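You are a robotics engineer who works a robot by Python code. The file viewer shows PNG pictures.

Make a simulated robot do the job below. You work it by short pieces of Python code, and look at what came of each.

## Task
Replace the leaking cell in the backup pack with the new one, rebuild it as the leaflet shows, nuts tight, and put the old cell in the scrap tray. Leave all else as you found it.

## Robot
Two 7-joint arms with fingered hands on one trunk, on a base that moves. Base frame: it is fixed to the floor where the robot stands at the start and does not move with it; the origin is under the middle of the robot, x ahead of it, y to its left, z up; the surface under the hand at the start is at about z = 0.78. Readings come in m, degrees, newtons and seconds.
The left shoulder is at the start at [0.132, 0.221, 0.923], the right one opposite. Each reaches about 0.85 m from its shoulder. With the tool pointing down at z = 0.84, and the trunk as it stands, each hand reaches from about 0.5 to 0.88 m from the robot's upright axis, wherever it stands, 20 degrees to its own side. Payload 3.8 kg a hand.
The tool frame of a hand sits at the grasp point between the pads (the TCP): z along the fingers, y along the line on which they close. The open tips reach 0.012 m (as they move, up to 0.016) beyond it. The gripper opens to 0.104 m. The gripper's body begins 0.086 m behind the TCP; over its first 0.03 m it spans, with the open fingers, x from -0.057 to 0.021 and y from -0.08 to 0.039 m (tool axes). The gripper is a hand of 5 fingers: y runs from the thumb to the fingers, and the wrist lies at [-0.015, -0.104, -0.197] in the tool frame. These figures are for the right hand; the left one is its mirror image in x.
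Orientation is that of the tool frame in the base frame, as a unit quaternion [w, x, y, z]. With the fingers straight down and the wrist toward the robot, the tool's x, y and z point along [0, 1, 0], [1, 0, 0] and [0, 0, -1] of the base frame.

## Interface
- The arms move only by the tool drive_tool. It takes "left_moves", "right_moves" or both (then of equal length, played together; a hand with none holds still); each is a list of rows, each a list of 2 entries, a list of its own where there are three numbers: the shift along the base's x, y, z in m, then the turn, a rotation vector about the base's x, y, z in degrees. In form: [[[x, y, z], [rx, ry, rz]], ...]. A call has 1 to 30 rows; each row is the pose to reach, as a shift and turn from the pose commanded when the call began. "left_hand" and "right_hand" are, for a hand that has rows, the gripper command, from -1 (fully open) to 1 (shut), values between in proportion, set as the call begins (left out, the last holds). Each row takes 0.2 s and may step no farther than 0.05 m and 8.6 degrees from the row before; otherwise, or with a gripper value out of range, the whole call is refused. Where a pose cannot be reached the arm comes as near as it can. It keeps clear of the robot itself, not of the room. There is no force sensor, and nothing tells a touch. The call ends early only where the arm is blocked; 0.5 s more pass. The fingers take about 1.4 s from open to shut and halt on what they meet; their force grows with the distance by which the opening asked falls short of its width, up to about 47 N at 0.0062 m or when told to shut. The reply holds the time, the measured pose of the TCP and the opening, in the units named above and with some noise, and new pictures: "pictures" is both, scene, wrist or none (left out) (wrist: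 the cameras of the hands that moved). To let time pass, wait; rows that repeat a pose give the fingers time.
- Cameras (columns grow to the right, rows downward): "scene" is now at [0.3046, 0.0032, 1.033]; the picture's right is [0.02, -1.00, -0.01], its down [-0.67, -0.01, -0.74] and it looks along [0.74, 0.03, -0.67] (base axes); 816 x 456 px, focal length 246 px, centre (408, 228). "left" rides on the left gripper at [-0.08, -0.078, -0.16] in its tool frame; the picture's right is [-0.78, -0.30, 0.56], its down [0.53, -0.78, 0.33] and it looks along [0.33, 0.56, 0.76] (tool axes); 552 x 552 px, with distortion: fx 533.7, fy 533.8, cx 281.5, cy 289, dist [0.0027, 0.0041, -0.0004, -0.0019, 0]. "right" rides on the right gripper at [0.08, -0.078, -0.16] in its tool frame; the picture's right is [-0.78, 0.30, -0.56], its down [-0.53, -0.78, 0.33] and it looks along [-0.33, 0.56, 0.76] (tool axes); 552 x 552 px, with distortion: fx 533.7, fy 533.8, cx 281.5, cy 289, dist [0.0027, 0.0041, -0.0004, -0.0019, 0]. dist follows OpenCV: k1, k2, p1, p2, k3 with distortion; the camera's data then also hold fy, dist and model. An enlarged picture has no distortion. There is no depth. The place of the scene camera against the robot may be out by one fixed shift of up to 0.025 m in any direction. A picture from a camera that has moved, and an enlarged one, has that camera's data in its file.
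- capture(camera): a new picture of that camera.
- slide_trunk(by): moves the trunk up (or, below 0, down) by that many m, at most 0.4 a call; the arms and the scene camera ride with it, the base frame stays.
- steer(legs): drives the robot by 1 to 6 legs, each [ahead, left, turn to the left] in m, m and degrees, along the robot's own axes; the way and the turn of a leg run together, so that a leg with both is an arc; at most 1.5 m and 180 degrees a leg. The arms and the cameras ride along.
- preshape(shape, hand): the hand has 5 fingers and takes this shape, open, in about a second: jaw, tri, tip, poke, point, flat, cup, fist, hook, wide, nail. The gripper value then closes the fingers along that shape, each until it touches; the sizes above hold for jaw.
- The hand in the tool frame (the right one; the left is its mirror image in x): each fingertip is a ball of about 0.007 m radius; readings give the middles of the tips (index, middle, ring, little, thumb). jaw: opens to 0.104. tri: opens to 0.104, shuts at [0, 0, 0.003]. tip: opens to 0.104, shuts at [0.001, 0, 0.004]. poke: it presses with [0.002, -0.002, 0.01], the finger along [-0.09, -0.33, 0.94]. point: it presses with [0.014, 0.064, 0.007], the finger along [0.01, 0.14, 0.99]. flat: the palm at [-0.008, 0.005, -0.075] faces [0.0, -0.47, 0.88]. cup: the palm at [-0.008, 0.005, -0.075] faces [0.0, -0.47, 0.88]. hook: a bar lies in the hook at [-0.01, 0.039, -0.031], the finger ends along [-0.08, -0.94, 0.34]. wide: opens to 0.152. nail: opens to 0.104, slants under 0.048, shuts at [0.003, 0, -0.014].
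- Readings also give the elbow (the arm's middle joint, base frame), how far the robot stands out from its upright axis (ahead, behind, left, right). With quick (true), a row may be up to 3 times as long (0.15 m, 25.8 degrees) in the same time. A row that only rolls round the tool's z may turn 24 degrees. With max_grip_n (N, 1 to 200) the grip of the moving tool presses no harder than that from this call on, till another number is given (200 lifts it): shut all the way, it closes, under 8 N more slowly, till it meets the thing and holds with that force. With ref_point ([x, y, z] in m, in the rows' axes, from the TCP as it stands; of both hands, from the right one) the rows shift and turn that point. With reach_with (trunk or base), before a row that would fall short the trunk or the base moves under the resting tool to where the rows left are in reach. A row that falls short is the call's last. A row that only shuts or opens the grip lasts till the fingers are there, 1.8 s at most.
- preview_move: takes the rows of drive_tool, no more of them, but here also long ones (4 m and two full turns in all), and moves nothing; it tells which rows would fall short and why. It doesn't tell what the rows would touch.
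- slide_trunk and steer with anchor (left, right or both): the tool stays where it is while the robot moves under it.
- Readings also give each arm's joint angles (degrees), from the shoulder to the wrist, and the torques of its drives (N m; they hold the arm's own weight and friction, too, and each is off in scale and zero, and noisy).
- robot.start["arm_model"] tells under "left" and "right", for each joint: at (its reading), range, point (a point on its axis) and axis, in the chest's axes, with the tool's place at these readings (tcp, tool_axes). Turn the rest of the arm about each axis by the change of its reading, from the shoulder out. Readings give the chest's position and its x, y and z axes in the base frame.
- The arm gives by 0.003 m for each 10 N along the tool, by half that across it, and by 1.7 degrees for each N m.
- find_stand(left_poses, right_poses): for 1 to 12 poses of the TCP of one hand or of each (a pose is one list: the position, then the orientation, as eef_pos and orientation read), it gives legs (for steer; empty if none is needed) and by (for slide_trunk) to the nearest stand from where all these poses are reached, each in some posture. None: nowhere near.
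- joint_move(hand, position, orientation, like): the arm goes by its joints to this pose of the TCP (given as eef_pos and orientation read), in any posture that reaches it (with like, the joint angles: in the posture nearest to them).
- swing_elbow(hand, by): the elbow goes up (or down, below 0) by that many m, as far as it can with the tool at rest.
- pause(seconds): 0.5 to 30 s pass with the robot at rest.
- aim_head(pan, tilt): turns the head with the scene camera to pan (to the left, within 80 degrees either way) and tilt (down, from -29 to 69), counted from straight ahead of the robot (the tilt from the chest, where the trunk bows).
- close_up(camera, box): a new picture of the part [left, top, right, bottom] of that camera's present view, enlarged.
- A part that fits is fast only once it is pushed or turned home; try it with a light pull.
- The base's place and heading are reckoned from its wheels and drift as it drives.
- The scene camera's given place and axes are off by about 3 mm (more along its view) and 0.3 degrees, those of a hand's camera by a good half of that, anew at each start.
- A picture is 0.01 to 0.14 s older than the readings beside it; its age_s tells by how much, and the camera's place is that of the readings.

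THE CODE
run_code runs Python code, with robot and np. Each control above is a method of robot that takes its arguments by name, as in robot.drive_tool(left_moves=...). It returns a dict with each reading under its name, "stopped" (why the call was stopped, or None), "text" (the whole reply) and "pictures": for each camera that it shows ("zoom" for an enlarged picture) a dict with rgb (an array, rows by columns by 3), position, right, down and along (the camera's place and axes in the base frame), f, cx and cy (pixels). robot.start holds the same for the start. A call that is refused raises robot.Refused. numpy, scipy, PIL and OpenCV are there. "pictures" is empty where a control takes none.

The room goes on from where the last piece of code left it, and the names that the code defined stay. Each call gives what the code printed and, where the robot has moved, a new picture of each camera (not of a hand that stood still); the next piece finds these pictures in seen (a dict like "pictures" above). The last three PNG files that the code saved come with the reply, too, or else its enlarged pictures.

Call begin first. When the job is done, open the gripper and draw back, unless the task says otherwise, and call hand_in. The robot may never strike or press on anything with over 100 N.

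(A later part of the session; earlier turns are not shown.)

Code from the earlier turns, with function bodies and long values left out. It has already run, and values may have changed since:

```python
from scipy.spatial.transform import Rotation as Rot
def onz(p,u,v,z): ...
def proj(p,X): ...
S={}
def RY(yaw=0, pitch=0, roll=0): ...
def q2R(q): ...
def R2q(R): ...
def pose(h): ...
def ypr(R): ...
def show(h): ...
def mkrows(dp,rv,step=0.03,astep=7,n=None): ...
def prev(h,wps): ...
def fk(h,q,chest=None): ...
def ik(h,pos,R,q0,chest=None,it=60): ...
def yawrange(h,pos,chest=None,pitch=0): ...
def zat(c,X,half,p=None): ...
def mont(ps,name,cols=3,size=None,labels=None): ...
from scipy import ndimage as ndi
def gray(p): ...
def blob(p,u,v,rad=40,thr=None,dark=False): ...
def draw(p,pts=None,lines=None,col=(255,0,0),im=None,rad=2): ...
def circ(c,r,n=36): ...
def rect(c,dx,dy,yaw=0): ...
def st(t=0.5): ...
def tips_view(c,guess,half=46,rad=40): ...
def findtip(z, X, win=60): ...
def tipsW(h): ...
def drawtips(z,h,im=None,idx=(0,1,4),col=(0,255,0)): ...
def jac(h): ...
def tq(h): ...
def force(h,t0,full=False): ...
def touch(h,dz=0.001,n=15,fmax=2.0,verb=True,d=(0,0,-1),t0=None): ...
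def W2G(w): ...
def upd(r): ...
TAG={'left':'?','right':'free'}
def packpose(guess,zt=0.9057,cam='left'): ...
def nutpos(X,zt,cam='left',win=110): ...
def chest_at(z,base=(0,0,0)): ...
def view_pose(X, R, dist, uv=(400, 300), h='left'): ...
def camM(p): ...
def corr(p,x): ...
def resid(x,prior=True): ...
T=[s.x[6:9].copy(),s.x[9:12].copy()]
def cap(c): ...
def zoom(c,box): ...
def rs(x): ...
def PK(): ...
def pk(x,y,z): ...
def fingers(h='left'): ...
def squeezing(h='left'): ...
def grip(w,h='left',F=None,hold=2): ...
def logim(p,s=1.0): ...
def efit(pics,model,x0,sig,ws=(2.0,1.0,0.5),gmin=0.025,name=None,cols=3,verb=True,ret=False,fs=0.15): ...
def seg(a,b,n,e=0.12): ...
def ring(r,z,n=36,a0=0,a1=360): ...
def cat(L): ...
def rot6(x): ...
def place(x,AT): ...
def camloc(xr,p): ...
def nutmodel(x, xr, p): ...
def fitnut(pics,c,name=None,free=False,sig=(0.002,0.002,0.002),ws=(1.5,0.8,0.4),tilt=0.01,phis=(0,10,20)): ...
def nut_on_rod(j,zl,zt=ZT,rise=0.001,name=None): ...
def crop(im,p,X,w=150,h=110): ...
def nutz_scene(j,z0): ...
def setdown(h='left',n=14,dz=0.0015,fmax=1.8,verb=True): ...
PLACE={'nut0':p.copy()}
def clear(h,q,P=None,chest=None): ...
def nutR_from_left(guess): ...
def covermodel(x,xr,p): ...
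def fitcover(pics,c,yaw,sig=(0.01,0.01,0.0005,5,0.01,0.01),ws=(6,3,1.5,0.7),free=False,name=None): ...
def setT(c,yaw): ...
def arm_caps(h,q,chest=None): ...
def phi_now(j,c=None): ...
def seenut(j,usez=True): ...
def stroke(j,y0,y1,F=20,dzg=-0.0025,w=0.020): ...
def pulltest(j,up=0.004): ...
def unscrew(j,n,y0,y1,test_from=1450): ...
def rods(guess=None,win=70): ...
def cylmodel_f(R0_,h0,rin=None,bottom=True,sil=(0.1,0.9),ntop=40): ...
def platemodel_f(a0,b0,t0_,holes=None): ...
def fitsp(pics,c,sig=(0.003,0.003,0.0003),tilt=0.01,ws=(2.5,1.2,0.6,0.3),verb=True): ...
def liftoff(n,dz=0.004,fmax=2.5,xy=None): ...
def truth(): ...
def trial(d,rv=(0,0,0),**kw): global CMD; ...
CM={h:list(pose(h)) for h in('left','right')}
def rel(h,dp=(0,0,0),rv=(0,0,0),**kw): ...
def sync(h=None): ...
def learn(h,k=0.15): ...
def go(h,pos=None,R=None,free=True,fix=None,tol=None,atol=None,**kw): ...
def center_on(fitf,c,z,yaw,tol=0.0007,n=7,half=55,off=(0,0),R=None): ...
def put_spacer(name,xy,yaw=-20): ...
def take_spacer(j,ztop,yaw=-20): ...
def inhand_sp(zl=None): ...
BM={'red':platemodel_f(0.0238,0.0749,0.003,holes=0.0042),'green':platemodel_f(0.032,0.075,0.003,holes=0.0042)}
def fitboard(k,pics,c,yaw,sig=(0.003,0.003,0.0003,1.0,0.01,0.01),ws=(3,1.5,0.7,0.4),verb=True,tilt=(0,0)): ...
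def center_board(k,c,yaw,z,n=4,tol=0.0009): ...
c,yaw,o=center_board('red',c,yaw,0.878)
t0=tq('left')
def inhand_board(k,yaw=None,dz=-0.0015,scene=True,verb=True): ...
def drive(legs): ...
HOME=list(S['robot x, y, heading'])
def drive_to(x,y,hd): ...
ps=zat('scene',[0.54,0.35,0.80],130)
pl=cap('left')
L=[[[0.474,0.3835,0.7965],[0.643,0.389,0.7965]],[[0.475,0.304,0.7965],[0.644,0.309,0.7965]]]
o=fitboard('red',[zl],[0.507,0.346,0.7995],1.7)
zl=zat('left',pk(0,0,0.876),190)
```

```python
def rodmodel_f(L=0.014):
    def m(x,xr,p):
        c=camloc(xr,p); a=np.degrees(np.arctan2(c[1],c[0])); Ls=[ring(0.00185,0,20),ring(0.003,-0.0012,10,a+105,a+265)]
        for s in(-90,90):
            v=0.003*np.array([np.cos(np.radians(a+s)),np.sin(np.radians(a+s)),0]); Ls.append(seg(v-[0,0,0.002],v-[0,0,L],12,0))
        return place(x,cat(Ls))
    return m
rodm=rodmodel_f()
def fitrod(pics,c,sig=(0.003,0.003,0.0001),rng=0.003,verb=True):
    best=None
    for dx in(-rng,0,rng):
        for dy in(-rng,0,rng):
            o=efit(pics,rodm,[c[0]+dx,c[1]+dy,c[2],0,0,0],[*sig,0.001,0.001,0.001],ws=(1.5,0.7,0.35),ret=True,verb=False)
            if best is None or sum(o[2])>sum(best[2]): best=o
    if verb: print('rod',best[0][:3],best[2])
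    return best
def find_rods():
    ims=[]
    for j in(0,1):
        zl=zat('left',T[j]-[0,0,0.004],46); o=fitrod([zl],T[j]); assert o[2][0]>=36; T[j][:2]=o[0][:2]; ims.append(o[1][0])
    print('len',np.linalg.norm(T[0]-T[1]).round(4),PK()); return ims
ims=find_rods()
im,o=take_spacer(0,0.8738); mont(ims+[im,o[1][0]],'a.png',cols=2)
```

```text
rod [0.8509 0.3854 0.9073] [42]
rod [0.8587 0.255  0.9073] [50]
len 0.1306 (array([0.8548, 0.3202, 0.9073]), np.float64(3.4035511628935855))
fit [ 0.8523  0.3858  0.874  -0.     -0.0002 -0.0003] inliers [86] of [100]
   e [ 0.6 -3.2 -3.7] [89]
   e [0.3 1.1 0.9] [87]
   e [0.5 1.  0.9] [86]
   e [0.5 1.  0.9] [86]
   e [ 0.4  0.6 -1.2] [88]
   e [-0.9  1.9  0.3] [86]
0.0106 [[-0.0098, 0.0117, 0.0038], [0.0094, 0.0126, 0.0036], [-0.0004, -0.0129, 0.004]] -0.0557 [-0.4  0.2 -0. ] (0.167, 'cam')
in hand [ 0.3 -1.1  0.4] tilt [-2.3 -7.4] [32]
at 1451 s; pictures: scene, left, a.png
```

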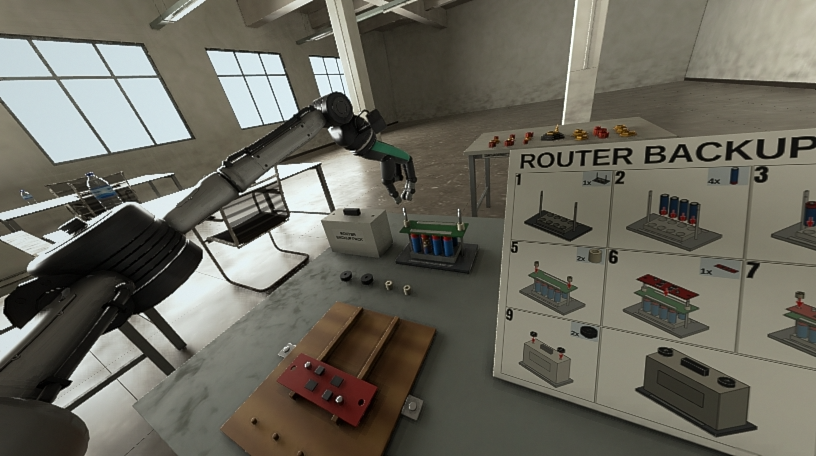

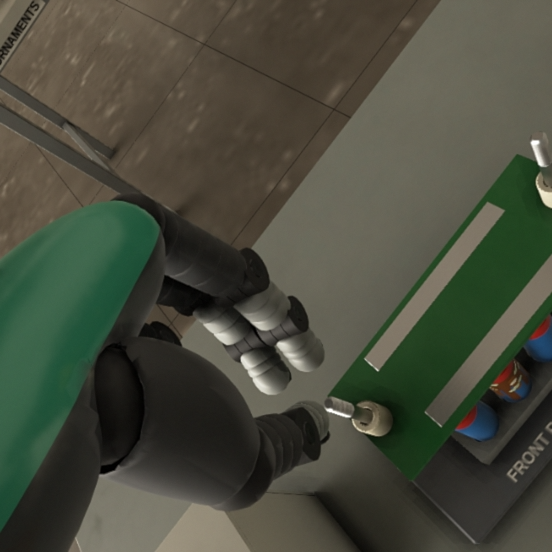

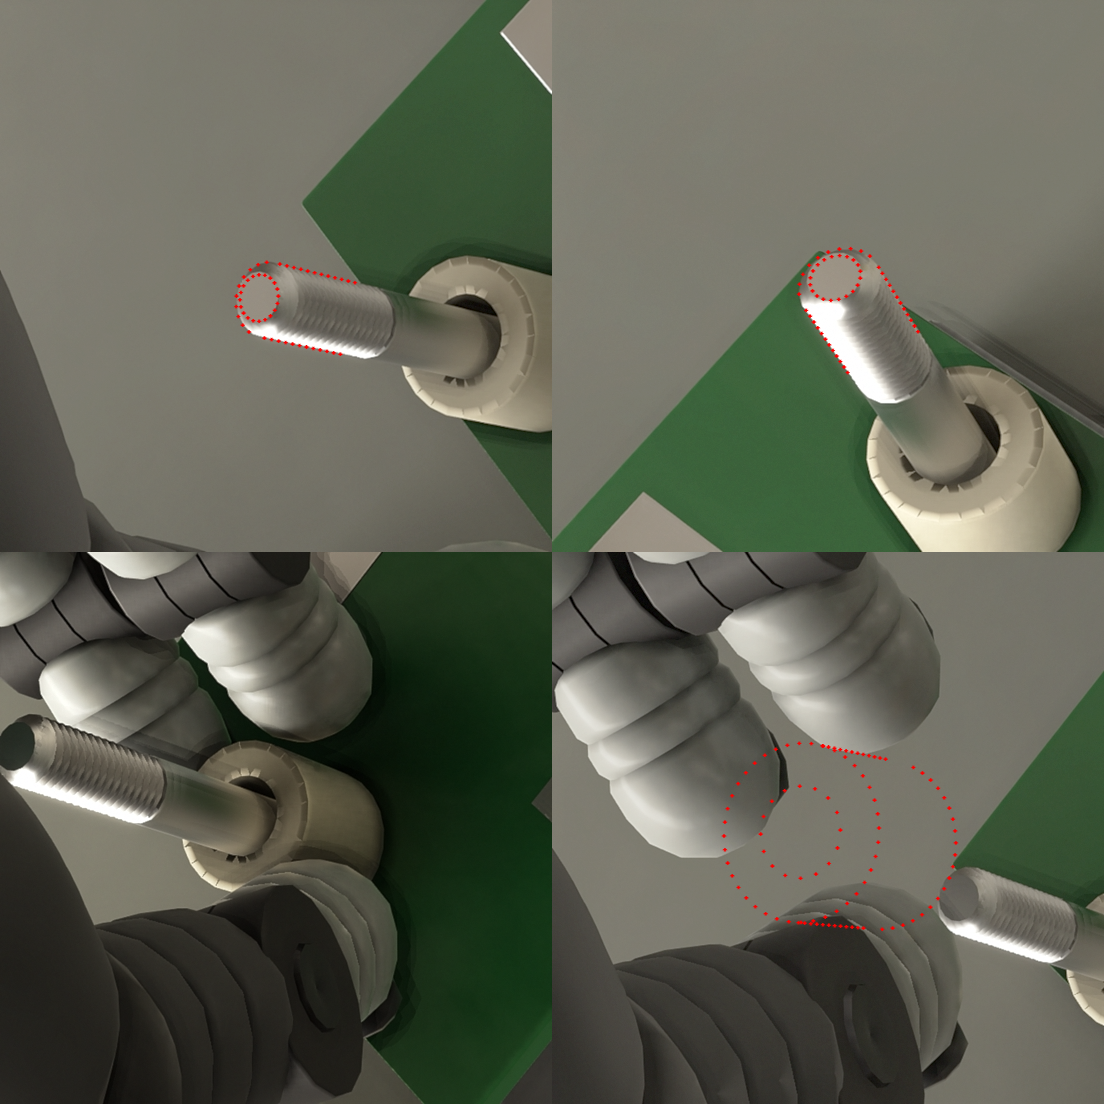

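```python
IDEAL={}
def center_on(fitf,c,z,yaw,tol=0.0008,n=8,half=55,off=(0,0),R=None,ztol=0.0012):
    c=np.array(c,float); R=R or RY(yaw); est=[]; last=None
    for i in range(n):
        zl=zat('left',c-[0,0,0.005],half); o=fitf([zl],c,verb=False); c[:2]=o[0][:2]; p,_=pose('left')
        e=np.r_[c[:2]+off-p[:2],z-p[2]]; stuck=last is not None and np.linalg.norm(e-last)<0.0004; last=e
        if not stuck: est.append(CM['left'][0]+e)
        print('   e',(e*1000).round(1),o[2],end='')
        if np.linalg.norm(e[:2])<tol and abs(e[2])<ztol: break
        if i<n-1:
            tgt=CM['left'][0]+0.7*e if stuck else np.mean(est,0)*0.7+0.3*est[-1]
            if len(est)==1 and not stuck: tgt=CM['left'][0]+e*[0.6,0.6,0.8]
            go('left',tgt,R,free=False,step=0.004)
    print(); IDEAL['p']=np.mean(est,0); return c,o
def close_until(ws,F,thr=-0.0585):
    for w in ws:
        grip(w,F=F); st(); print('   close',w,S['left_width'],fingers(),squeezing())
        if squeezing()<thr: return True
    return False
def take_spacer(j,ztop,yaw=-20):
    p=CM['left'][0]; go('left',[p[0],p[1],max(p[2],0.935)],None); grip(0.026)
    c=np.array([*T[j][:2],ztop])
    go('left',[c[0],c[1],0.935],RY(yaw)); zl=zat('left',c-[0,0,0.005],55); o=fitsp([zl],c,sig=(0.004,0.004,0.0003),ws=(4,2,1,0.4)); assert o[2][0]>60; c[:2]=o[0][:2]
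    go('left',[c[0],c[1],ztop],RY(yaw),step=0.008); TAG['left']='?'
    c,o=center_on(fitsp,c,ztop-0.0005,yaw); t0=tq('left')
    grip(0.016,hold=1); close_until((0.0095,0.006),6); print(force('left',t0).round(1)); im=zat('left',c-[0,0,0.005],70)
    d=IDEAL['p']-CM['left'][0]; rel('left',[d[0]*0.7,d[1]*0.7,0.932-CM['left'][0][2]],step=0.005); st(); o=inhand_sp(); return im,o
im,o=take_spacer(0,0.8738); mont([im,o[1][0]],'a.png',cols=2)
```

```text
fit [ 0.8517  0.3844  0.874   0.     -0.0003 -0.0002] inliers [88] of [100]
   e [ 1.5  2.  -1.6] [89]   e [ 0.5  0.3 -1.5] [89]   e [0.9 1.4 1.4] [88]   e [ 0.5 -2.2 -0.6] [88]   e [-0.6 -2.   0. ] [88]   e [-0.3  1.3  0.1] [90]   e [-0.3  2.   1.2] [88]   e [-0.2 -1.2  1.6] [88]
   close 0.0095 0.0094 [[-0.0091, 0.0107, 0.0039], [0.0081, 0.0111, 0.0032], [0.0003, -0.0119, 0.0026]] -0.0609
[ 0.1 -0.1  0.6]
in hand [-1.4  0.9  0.5] tilt [2.  1.4] [80]
at 1471 s; pictures: scene, left, a.png
```

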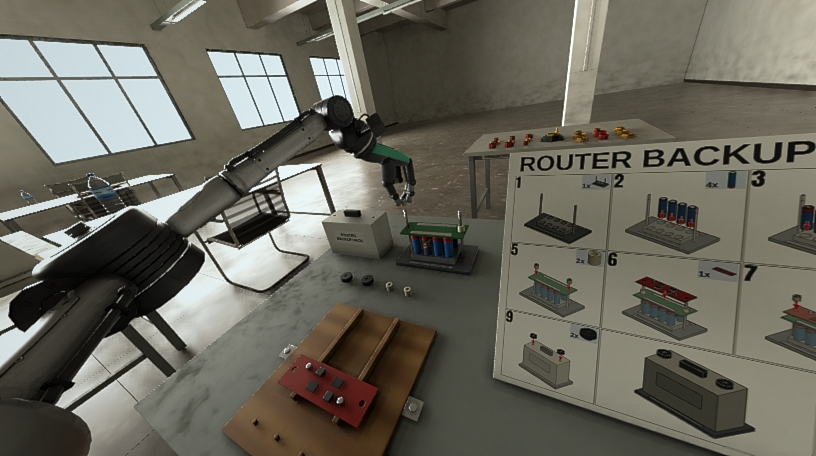

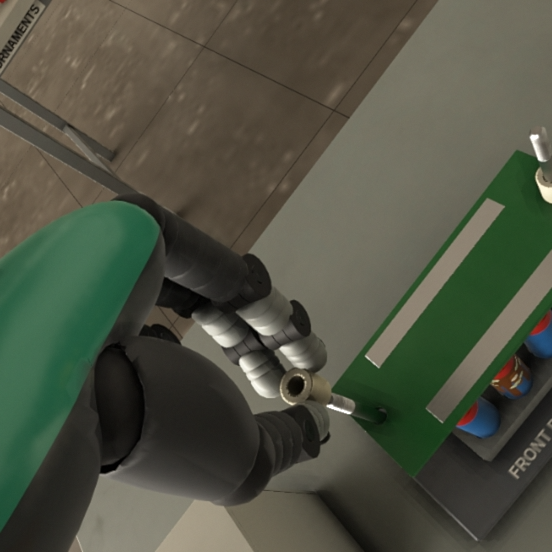

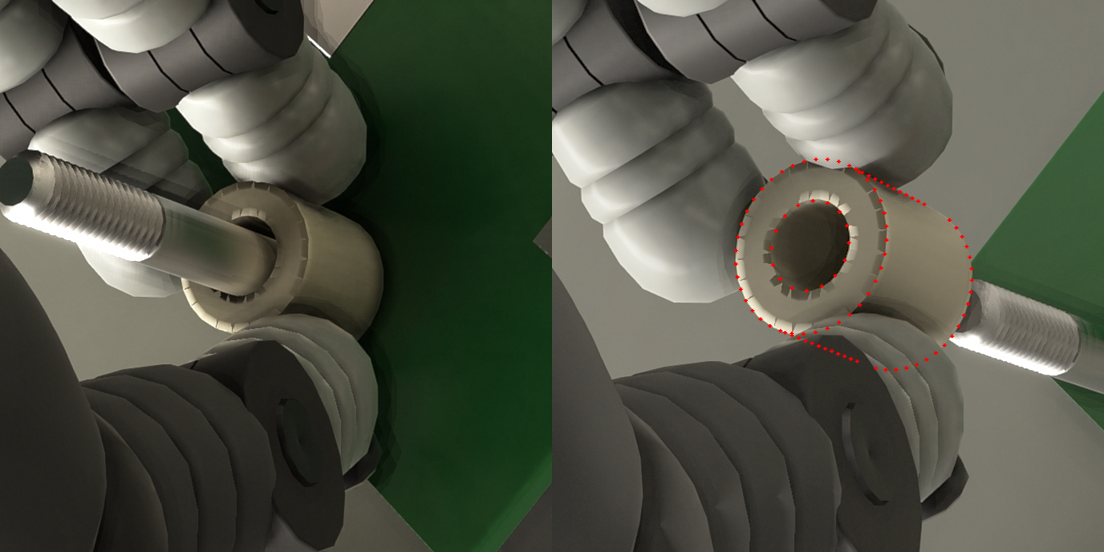

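```python
def clr(pos,R):
    q,ok=ik('left',np.array(pos,float),R,S['left_joint angles'],None,100); return ok,clear('left',q)
print(clr([0.72,0.285,0.795],RY(-20)),clr([0.72,0.24,0.795],RY(-20)),clr([0.76,0.26,0.795],RY(-20)),clr([*T[1][:2],0.873],RY(-20)),clr([0.72,0.24,0.87],RY(-20)))
im1=put_spacer('s2',(0.72,0.285))
im,o=take_spacer(1,0.8738); mont([im1,im,o[1][0]],'a.png')
```

```text
(True, (0.107, 'cam')) (True, (0.071, 'fing')) (True, (0.065, 'cam')) (True, (0.038, 'cam')) (True, (0.058, 'fing'))
in hand [-0.8  0.7  0.5] tilt [1.7 1.3] [80]
[0.7202, 0.2841, 0.7947]
fit [ 0.7199  0.2821  0.7944 -0.     -0.0003 -0.0001] inliers [94] of [100]
fit [ 0.8586  0.2548  0.8741 -0.     -0.0004  0.0001] inliers [90] of [100]
   e [-1.8  0.7 -0.1] [88]   e [ 2.6  0.1 -1.1] [86]   e [ 2.6  1.2 -0.2] [89]   e [-2.6 -0.2 -0.1] [88]   e [-0.4 -0.3 -0.4] [88]
   close 0.0095 0.0083 [[-0.0083, 0.0102, 0.0049], [0.0089, 0.0102, 0.0028], [0.0003, -0.0121, 0.0033]] -0.0601
[ 0.2 -0.3  0.2]
in hand [1.6 0.5 0.6] tilt [-1.9 -0.1] [74]
at 1498 s; pictures: scene, left, a.png
```

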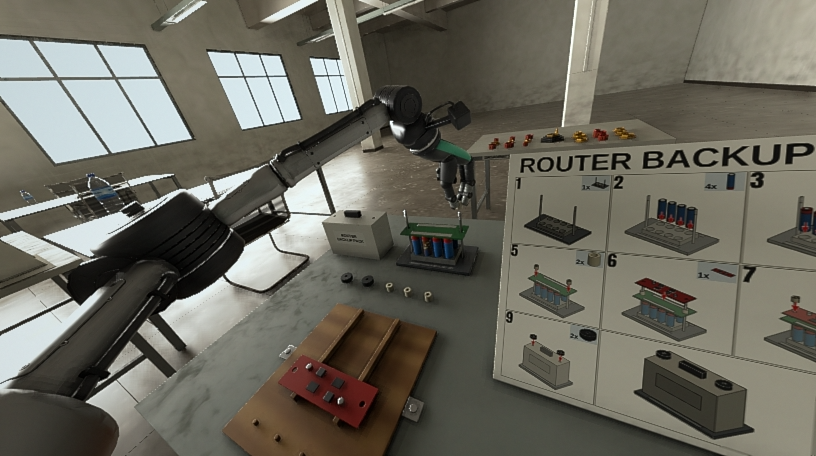

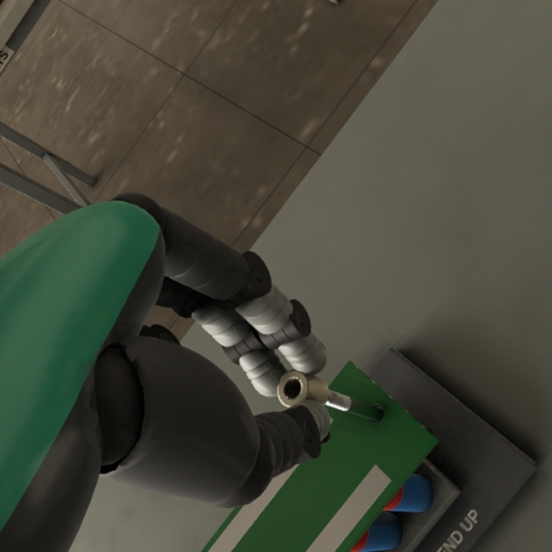

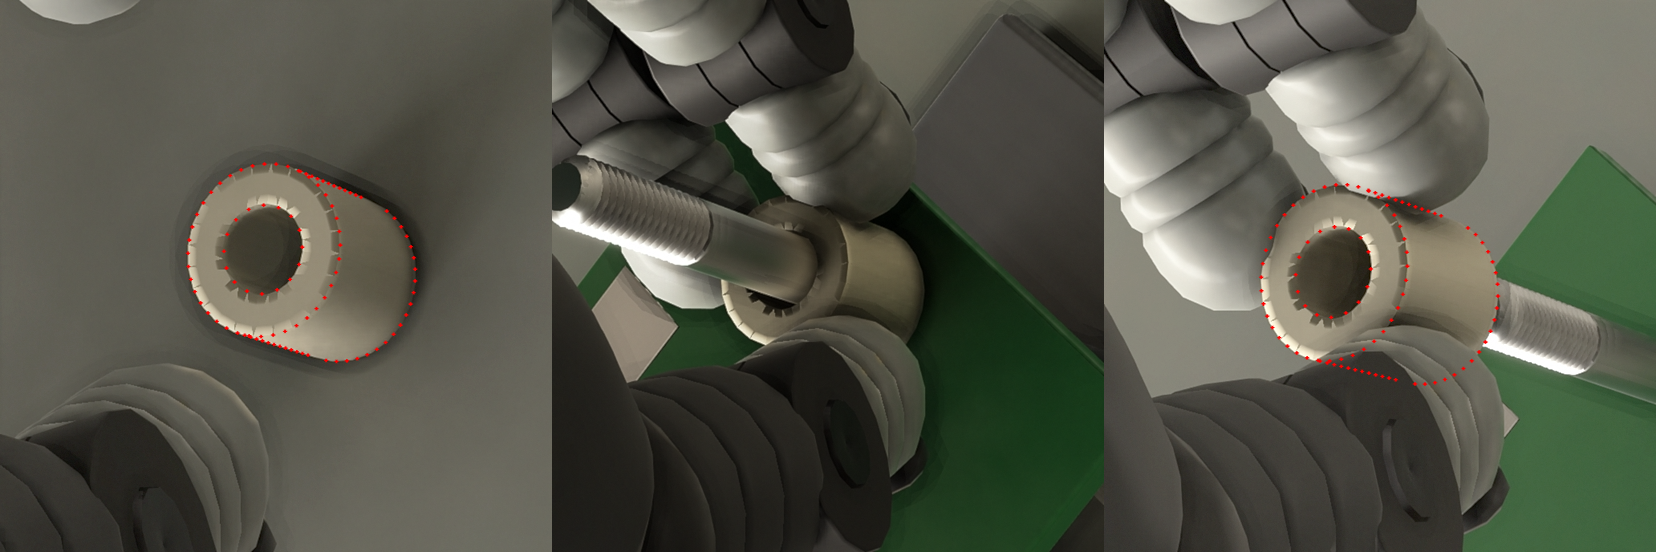

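```python
im1=put_spacer('s3',(0.72,0.24))
def chroma(p,k):
    q={a:b for a,b in p.items() if a!='_lg'}; I=np.asarray(p['rgb']).astype(float); s=I.sum(2)+25
    f={'red':(I[...,0]-I[...,1])/s-0.06,'green':(I[...,1]-np.maximum(I[...,0],I[...,2]))/s-0.02}[k]
    f=ndi.gaussian_filter(f,0.8); f=np.clip(f,0,0.30 if k=='red' else 0.14)*(2 if k=='red' else 4); q['_lg']=np.stack([ndi.gaussian_filter(f,0.6)]*3,-1); return q
def fitboard(k,pics,c,yaw,sig=(0.003,0.003,0.0003,1.0,0.01,0.01),ws=(3,1.5,0.7,0.4),verb=True,tilt=(0,0)):
    return efit([chroma(p,k) for p in pics],BM[k],[*c,yaw,*tilt],sig,ws=ws,ret=True,verb=verb)
p=CM['left'][0]; go('left',[p[0],p[1]+0.04,0.95],None); grip(0.104)
go('left',[0.83,0.35,0.96],RY(-15)); zl=zat('left',pk(0,0,0.86),190); c,yaw=PK()
o=efit([chroma(zl,'green')],platemodel_f(0.032,0.075,0.003),[c[0],c[1],0.860,yaw,0,0,0.032,0.075,0.003],[0.003,0.003,0.0003,1,0.01,0.01,0.001,0.001,0.0005],ws=(3,1.5,0.7,0.4),ret=True); xg=o[0]; ims=[o[1][0]]
BM['green']=platemodel_f(xg[6],xg[7],0.003,holes=0.0042)
c,yaw=np.array([xg[0],xg[1],0.860]),xg[3]
grip(0.078); go('left',[c[0],c[1],0.93],RY(yaw)); go('left',[c[0],c[1],0.862],RY(yaw),step=0.01); TAG['left']='?'
c,yaw,o=center_board('green',c,yaw,0.8612,n=6); t0=tq('left'); ims+=[o[1][0]]
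grip(0.068); close_until((0.0635,0.060,0.0565),6); print(force('left',t0).round(1))
mont(ims,'a.png'); mont([zat('scene',c,68)],'b.png')
```

```text
in hand [ 0.7 -0.6  1.1] tilt [-2.1 -0.2] [73]
[0.7203, 0.2381, 0.7953]
fit [ 0.7215  0.2402  0.7947 -0.     -0.0004  0.0002] inliers [95] of [100]
fit [ 0.8531  0.3186  0.86    3.1789 -0.0004  0.0003  0.0318  0.0749  0.003 ] inliers [52] of [88]
   e [ 1.2  2.6 -1.6] yaw 3.21 [ 3.  -0.3  0. ] [35]
   e [-2.4 -3.7 -0.4] yaw 3.26 [ 3.1 -0.2  0. ] [35]
   e [0.8 0.6 1. ] yaw 3.25 [ 2.9 -0.2 -0.2] [35]
   e [ 0.1  0.7 -1.3] yaw 3.31 [ 2.9 -0.1 -0.1] [35]
   e [-0.  -0.4  0.5] yaw 3.17 [ 3.6 -0.2 -0.1] [36]
   close 0.0635 0.0626 [[-0.0087, 0.0389, 0.0042], [0.0089, 0.0389, 0.0043], [0.0002, -0.039, 0.0035]] -0.0549
   close 0.06 0.0598 [[-0.0081, 0.0377, 0.0043], [0.009, 0.0381, 0.0046], [0.0008, -0.0375, 0.0026]] -0.0549
   close 0.0565 0.056 [[-0.009, 0.0358, 0.0029], [0.0087, 0.0359, 0.0037], [-0.0005, -0.0363, 0.0028]] -0.056
[3.9 0.4 0.2]
at 1535 s; pictures: scene, left, a.png, b.png
```

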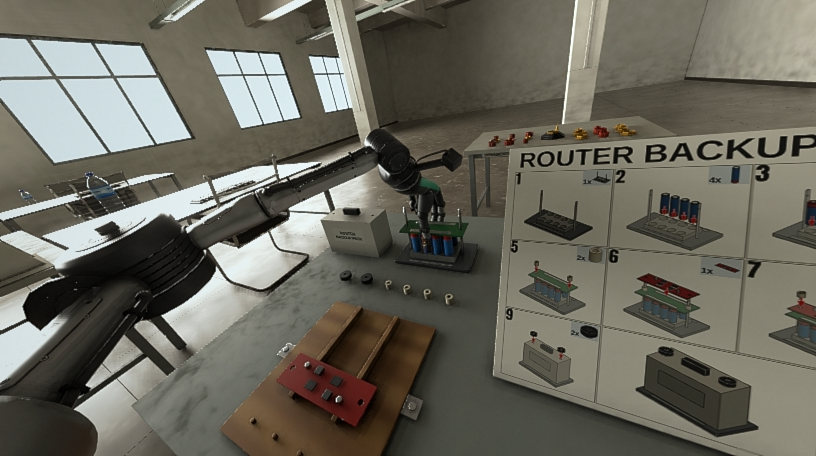

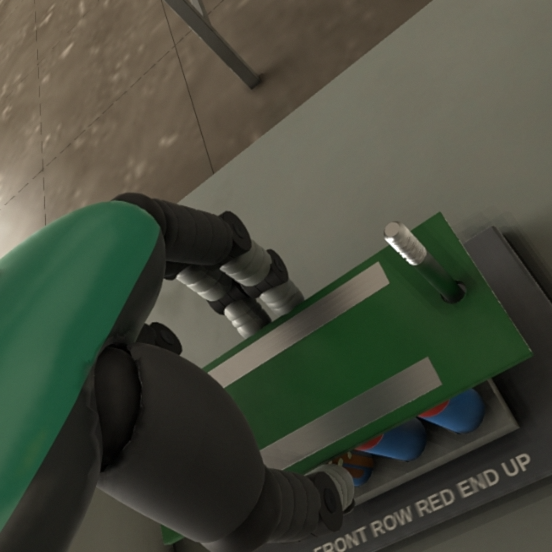

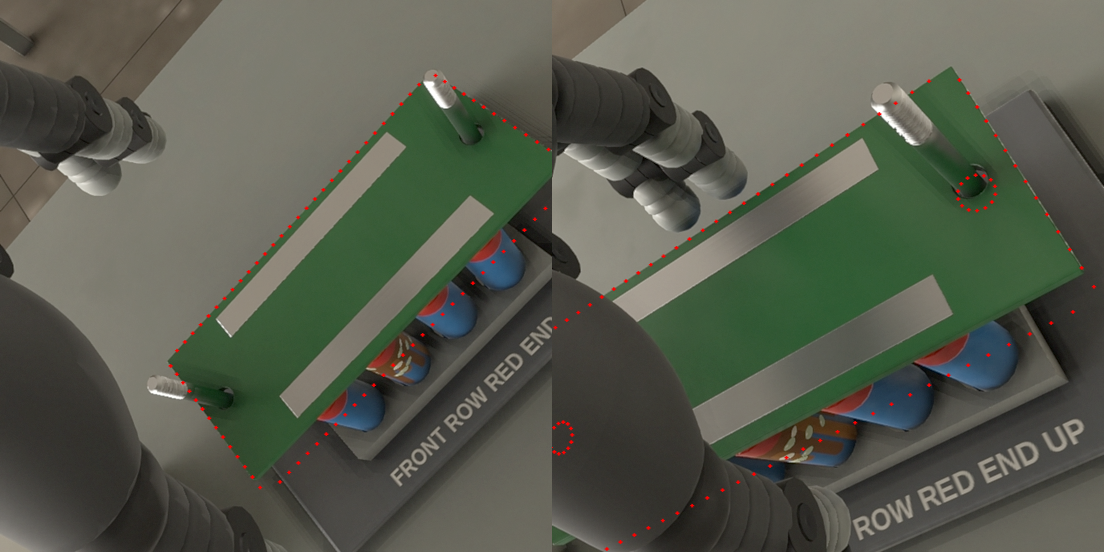

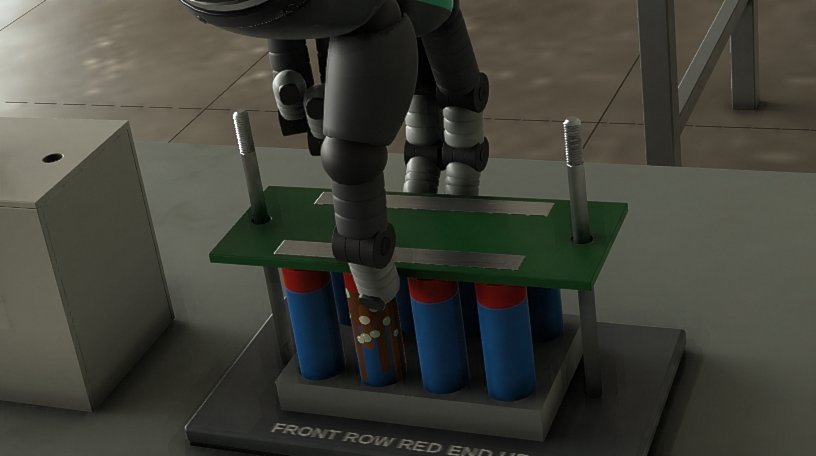

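```python
grip(0.074); st(); zl=zat('left',c+[0,-0.025,0],190)
o=efit([chroma(zl,'green')],platemodel_f(0.029,0.075,0.003,holes=0.0042),[c[0]+0.003,c[1],0.860,yaw,0,0,0.029,0.075,0.003],[0.003,0.003,0.0003,1,0.01,0.01,0.002,0.0002,0.0002],ws=(3,1.5,0.7,0.4),ret=True); xg=o[0]; ims=[o[1][0]]
BM['green']=platemodel_f(xg[6],0.075,0.003,holes=0.0042); GW=2*xg[6]
c,yaw,o=center_board('green',[xg[0],xg[1],0.860],xg[3],0.8612,n=6); t0=tq('left'); ims+=[o[1][0]]
grip(GW+0.005); close_until((GW-0.001,GW-0.0045,GW-0.008),6); print(force('left',t0).round(1))
mont(ims,'a.png'); mont([zat('scene',c,68)],'b.png')
```

```text
fit [ 0.8544  0.3203  0.8599  3.3802 -0.0002  0.0002  0.0287  0.0749  0.0031] inliers [53] of [116]
   e [0.4 2.4 1.6] yaw 3.39 [ 3.6 -0.2  0. ] [55]
   e [ 2.3 -2.8 -1.4] yaw 3.41 [ 3.5 -0.2  0. ] [55]
   e [ 1.  -1.2  1.9] yaw 3.41 [ 3.5 -0.2  0. ] [55]
   e [ 1.7 -0.2 -0.8] yaw 3.42 [ 3.6 -0.2 -0.1] [53]
   e [ 1.7 -0.2 -0.7] yaw 3.48 [ 3.6 -0.2  0. ] [57]
   e [ 1.7 -0.3 -0.7] yaw 3.42 [ 3.6 -0.2  0. ] [55]
   close 0.05649580222151336 0.0572 [[-0.0081, 0.0366, 0.004], [0.0092, 0.0361, 0.0044], [0.0001, -0.037, 0.0025]] -0.0549
   close 0.052995802221513365 0.0541 [[-0.0092, 0.0351, 0.0038], [0.0086, 0.0354, 0.0041], [0.0, -0.0341, 0.0025]] -0.0649
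[ 0.6  0.  -0.1]
at 1545 s; pictures: scene, a.png, b.png
```

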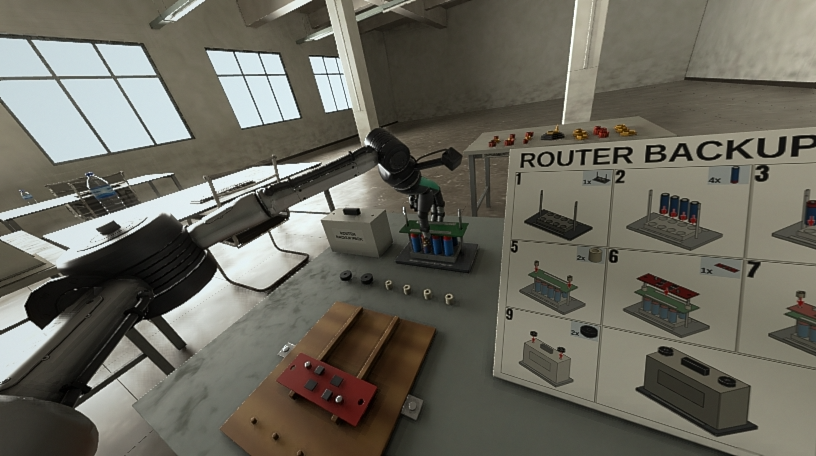

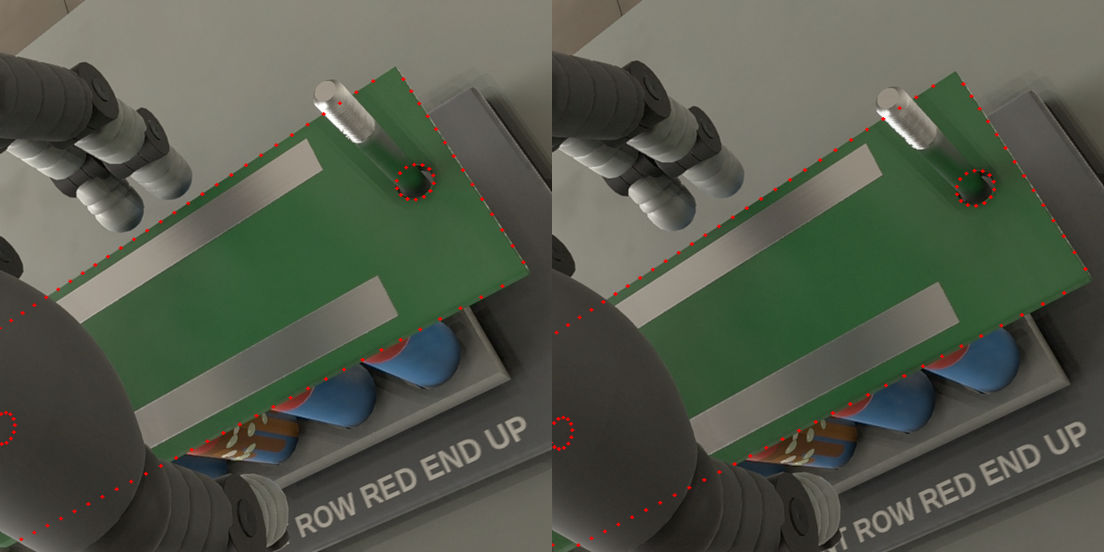

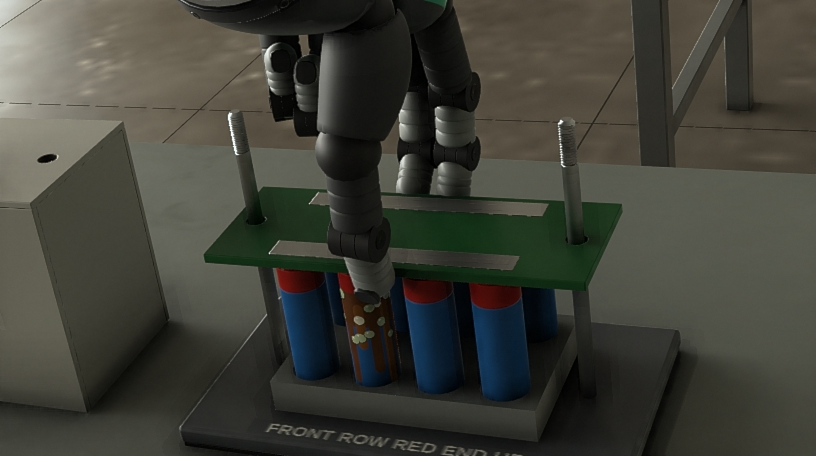

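```python
def slide(dz,n,t0,k=None,gain=0.0005,fmax=3.5):
    for i in range(n):
        F=force('left',t0); cx=np.clip((F[0]-np.clip(F[0],-0.9,0.9))*gain,-0.001,0.001); cy=np.clip((F[1]-np.clip(F[1],-0.3,0.3))*gain*1.4,-0.0013,0.0013)
        if abs(cx)+abs(cy)>0.0004: rel('left',[cx,cy,0],hold=1); cx=cy=0
        rel('left',[cx,cy,dz],step=0.004); F=force('left',t0); print('   ',S['left_eef_pos'],S['left_width'],F.round(1),end=' ')
        if k: o=inhand_board(k)
        else: print()
        if np.linalg.norm(F)>fmax or (k and np.abs(o[0][4:6]).max()>8): return False
    return True
ok=slide(0.010,6,t0,'green'); st(); o=inhand_board('green'); mont([o[1][0],zat('scene',c+[0,0,0.02],68)],'a.png')
```

```text
[0.8558, 0.3195, 0.8714] 0.054 [ 0.4 -0.1 -0.9] in hand [-0.5 -0.2  1.5] yaw 3.1 tilt [0.7 0.2] [55]
    [0.8571, 0.3215, 0.8816] 0.0542 [-0.3  0.4 -0.3] in hand [-1.4 -1.  -0.1] yaw 3.7 tilt [0.8 0. ] [59]
    [0.8553, 0.3208, 0.8928] 0.0538 [-0.3 -0.  -0.4] in hand [-0.9  0.8  3.1] yaw 3.4 tilt [0.4 0.2] [54]
    [0.8556, 0.3192, 0.9019] 0.0538 [ 0.5  0.4 -1.1] in hand [0.9 0.4 2. ] yaw 3.0 tilt [-0.4  0.5] [51]
    [0.8565, 0.3203, 0.9113] 0.0538 [ 0.1  0.1 -0.6] in hand [-1.1 -1.6  1.4] yaw 3.1 tilt [1.  0.2] [51]
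    [0.8573, 0.3191, 0.9223] 0.0535 [ 0.2 -0.2 -0.7] in hand [-1.9 -1.1  1.3] yaw 4.1 tilt [-1.  -0.4] [52]
in hand [-1.7 -1.2  1.2] yaw 4.1 tilt [-1.1 -0.4] [51]
at 1552 s; pictures: scene, left, a.png
```

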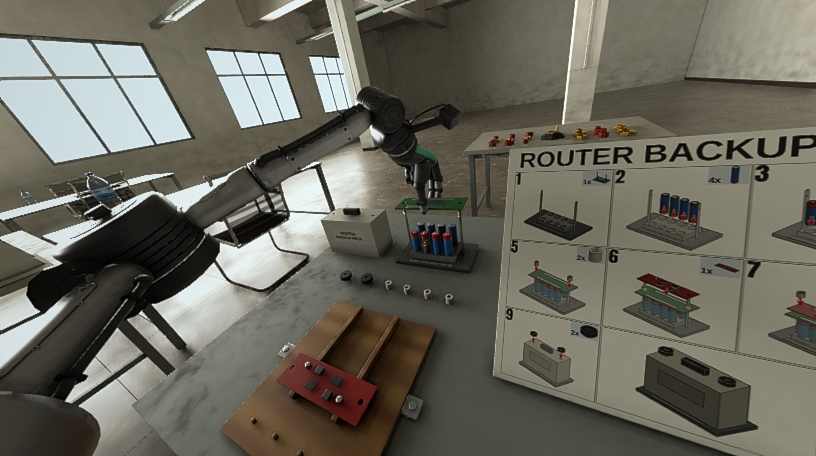

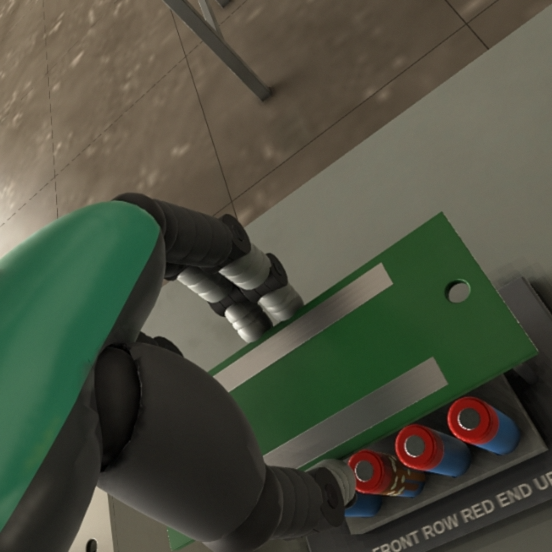

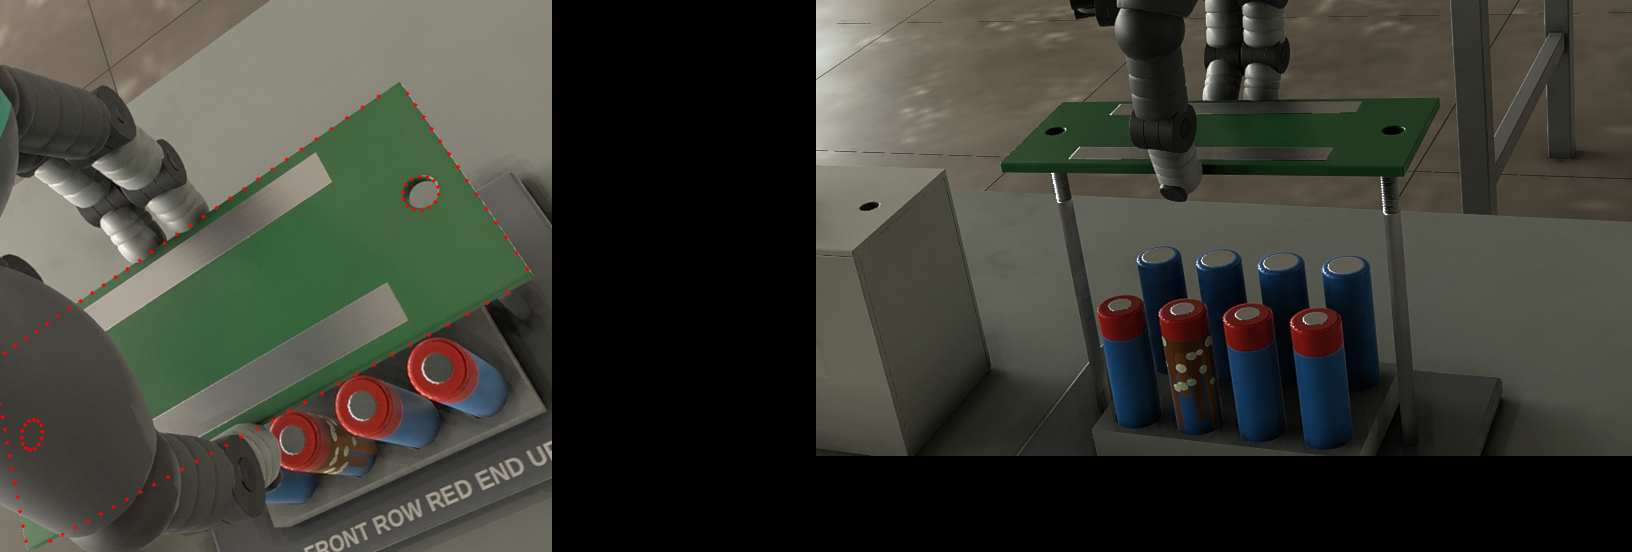

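```python
rel('left',[0,0,0.015],step=0.005); go('left',[0.75,0.335,0.935],RY(2),step=0.015)
drive_to(0.03,0.05,-0.6); print(S['left_width'])
go('left',[0.603,0.348,0.86],RY(1.7),step=0.015); o=inhand_board('green')
pl=cap('left'); L=[[[0.474,0.3835,0.7965],[0.643,0.389,0.7965]],[[0.475,0.304,0.7965],[0.644,0.309,0.7965]]]
go('left',[0.603,0.348,0.805],RY(1.7),step=0.008); print(setdown(n=5,dz=0.0012,fmax=1.6))
grip(0.070); st(); rel('left',[0,0,0.05],step=0.012); st(); TAG['left']='free'
zl=zat('left',[0.603,0.335,0.7995],190); o=fitboard('green',[zl],[0.603,0.348,0.7995],1.7); PLACE['green']=o[0][:4].copy(); mont([draw(pl,lines=L),o[1][0]],'a.png')
go('left',[0.66,0.35,0.96],RY(-10)); drive_to(*HOME); grip(0.104)
go('left',[0.84,0.36,0.95],RY(-15,-8)); zl=zat('left',pk(0,0,0.85),170); mont([draw(zl,T)],'b.png')
```

```text
base [ 0.0285  0.0468 -0.4   ]
0.0542
in hand [-0.2  0.5  1.3] yaw 1.7 tilt [0.9 0.3] [56]
    [0.6026, 0.3473, 0.8025] [ 0.2 -0.  -0.2]
    [0.6033, 0.3479, 0.8029] [-0.2  0.1  0.3]
    [0.6049, 0.3504, 0.8033] [-0.2  0.2  1.1]
    [0.6035, 0.3474, 0.801] [0.6 0.1 2.9]
True
fit [ 0.6031  0.3473  0.8004  1.7025 -0.0005 -0.0012] inliers [61] of [116]
base [ 0.153   0.0516 -0.9   ]
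at 1577 s; pictures: scene, left, a.png, b.png
```

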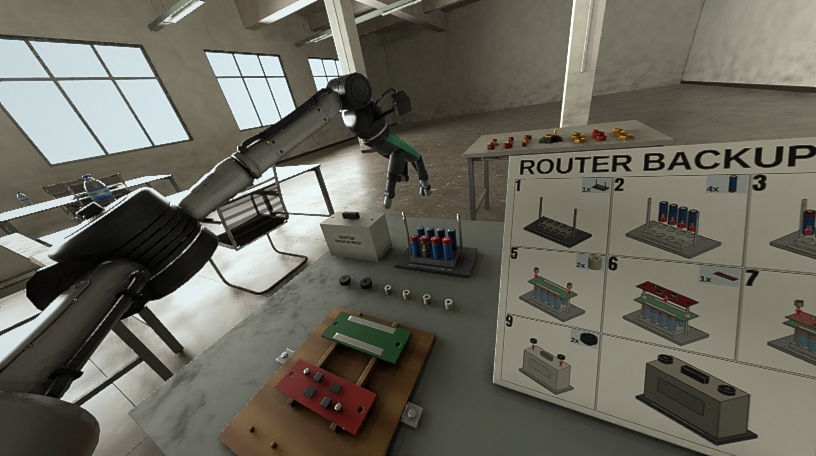

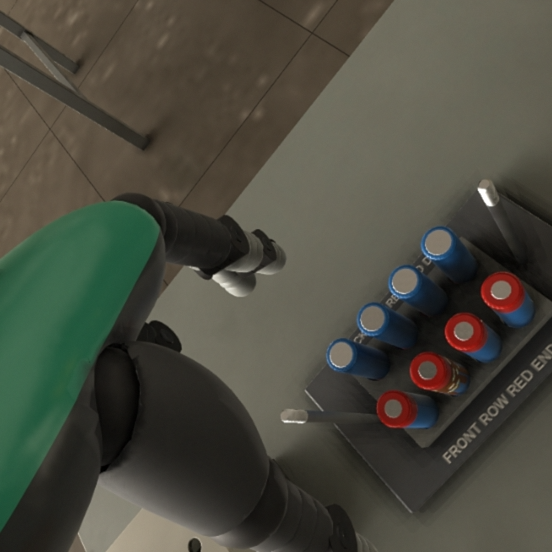

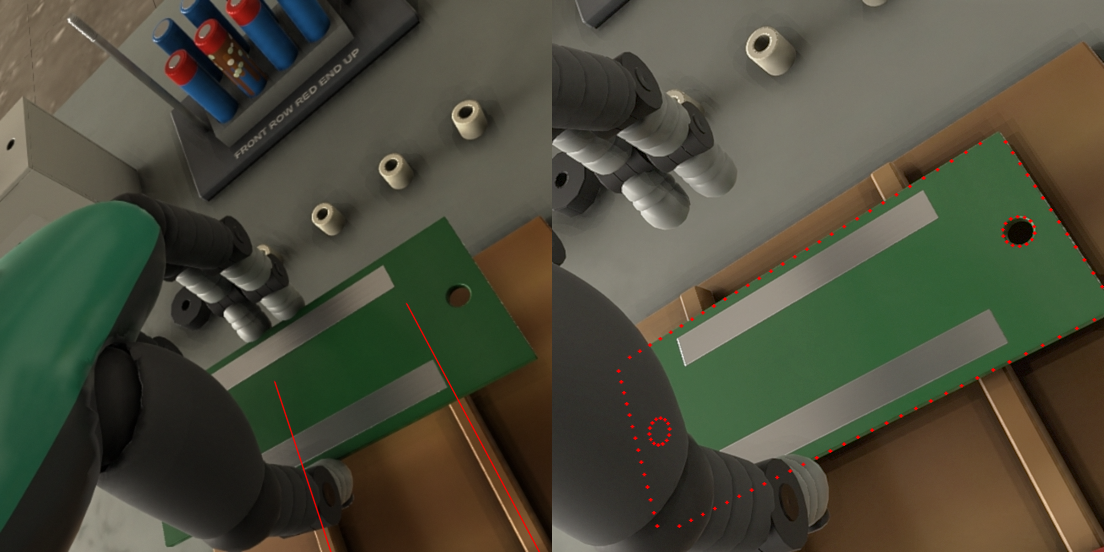

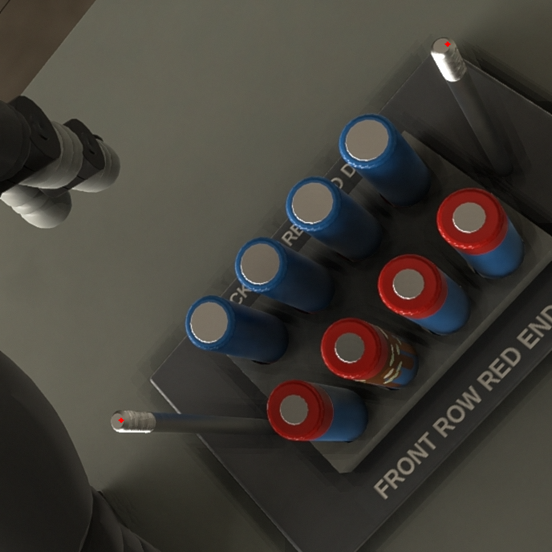

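```python
ims=find_rods(); c,yaw=PK()
def topk(X): 
    v=Rot.from_euler('z',-PK()[1],degrees=True).apply(np.array(X)-[*PK()[0][:2],0]); return v
pts=[(294,410),(349,347),(408,284),(469,217),(208,322),(259,264),(311,202),(366,138)]
CELLS=[]
for u,v in pts:
    b=blob(zl,u,v,rad=32); X=onz(zl,u,v,0.857); CELLS.append(X); print(topk(X).round(4))
zs=zat('scene',pk(0,0,0.84),68)
p_=[]
for pos,R in(([0.85,0.40,0.965],RY(85)),):
    print(prev('left',[(pos,R)]).split('\n')[0]); go('left',[0.84,0.39,0.97],RY(0)); go('left',pos,R); p_.append(cap('left'))
    go('left',[0.87,0.37,0.95],RY(90,0,0)); p_.append(cap('left'))
mont(p_,'a.png'); mont([draw(zs,CELLS+T)],'b.png')
```

```text
rod [0.8513 0.3863 0.9073] [44]
rod [0.8592 0.2562 0.9073] [43]
len 0.1303 (array([0.8553, 0.3213, 0.9073]), np.float64(3.4510626856167645))
[-0.0205  0.0382  0.857 ]
[-0.0199  0.0123  0.857 ]
[-0.0203 -0.0135  0.857 ]
[-0.0202 -0.0396  0.857 ]
[0.0199 0.0382 0.857 ]
[0.0197 0.0125 0.857 ]
[ 0.0202 -0.0137  0.857 ]
[ 0.0203 -0.04    0.857 ]
every row is in reach
at 1584 s; pictures: scene, left, a.png, b.png
```

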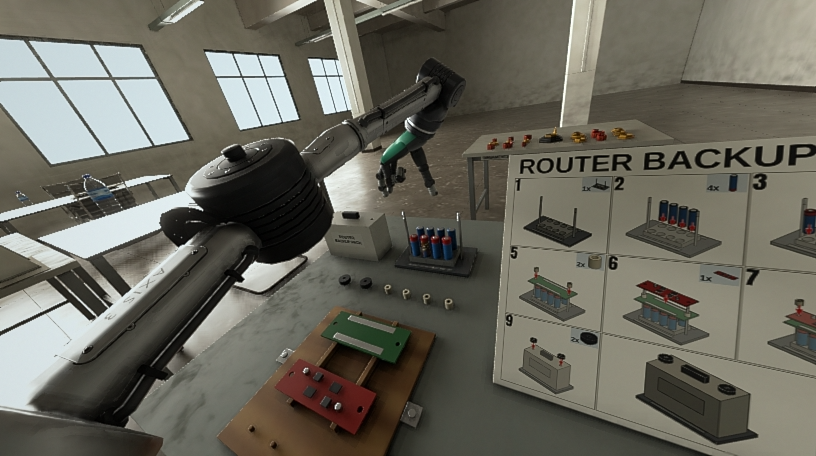

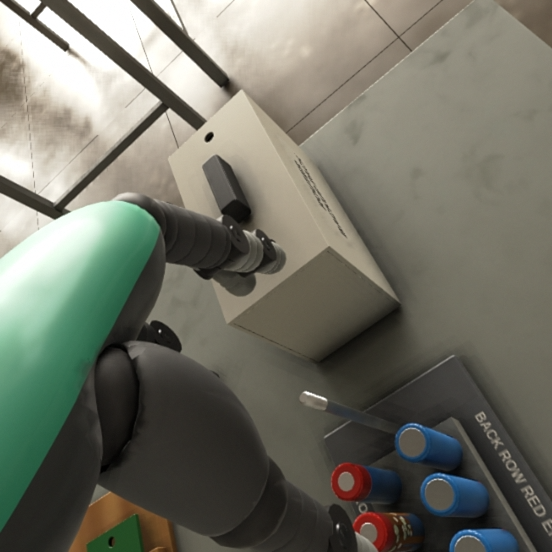

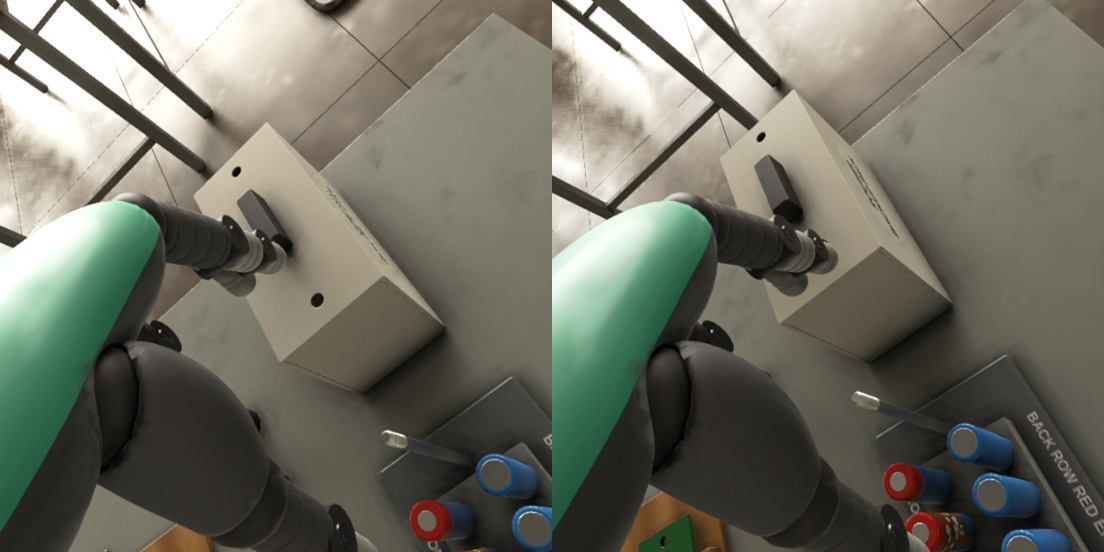

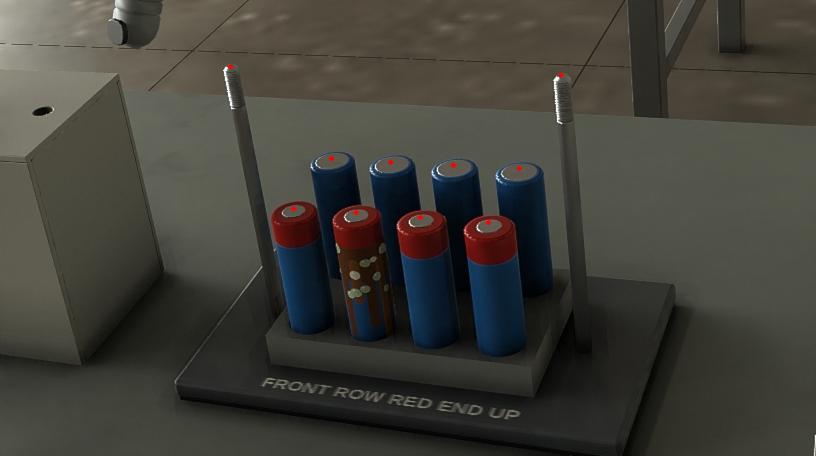

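```python
def cellmodel_f(R_=0.009,L=0.012,cap=0.0046,long=0.0):
    def m(x,xr,p):
        Rr=x[6] if len(x)>6 else R_; c=camloc(xr,p); a=np.degrees(np.arctan2(c[1],c[0]))
        Ls=[ring(x[7] if len(x)>7 else cap,0,24),ring(Rr-0.0002,-0.0016,20,a+100,a+270),ring(Rr,-(x[8] if len(x)>8 else L),16,a-70,a+79)]
        for s in(-88,88):
            v=Rr*np.array([np.cos(np.radians(a+s)),np.sin(np.radians(a+s)),0]); Ls.append(seg(v-[0,0,0.003],v-[0,0,L-0.001],8,0))
            if long: Ls.append(seg(v-[0,0,L+0.002],v-[0,0,long],20,0))
        return place(x,cat(Ls))
    return m
go('left',[0.84,0.39,0.97],RY(0)); grip(0.022)
c,yaw=PK(); CP=pk(-0.020,0.013,0.857); RC=RY(yaw-6,0,12)
go('left',[CP[0],CP[1],0.925],RC); 
go('left',[CP[0],CP[1],0.885],RC,step=0.008)
zl=zat('left',CP-[0,0,0.005],55)
o=efit([zl],cellmodel_f(),[*CP,0,0,0,0.009,0.0046,0.012],[0.003,0.003,0.0003,0.001,0.01,0.01,0.0005,0.0005,0.002],ws=(2.5,1.2,0.6,0.3),ret=True)
mont([o[1][0],zat('scene',CP+[0,0.01,0.04],68)],'a.png'); print(clear('left',S['left_joint angles']))
```

```text
fit [ 0.8357  0.3313  0.857  -0.      0.0003 -0.0003  0.0094  0.0045  0.0141] inliers [71] of [76]
(0.052, 'cam')
at 1594 s; pictures: scene, left, a.png
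```

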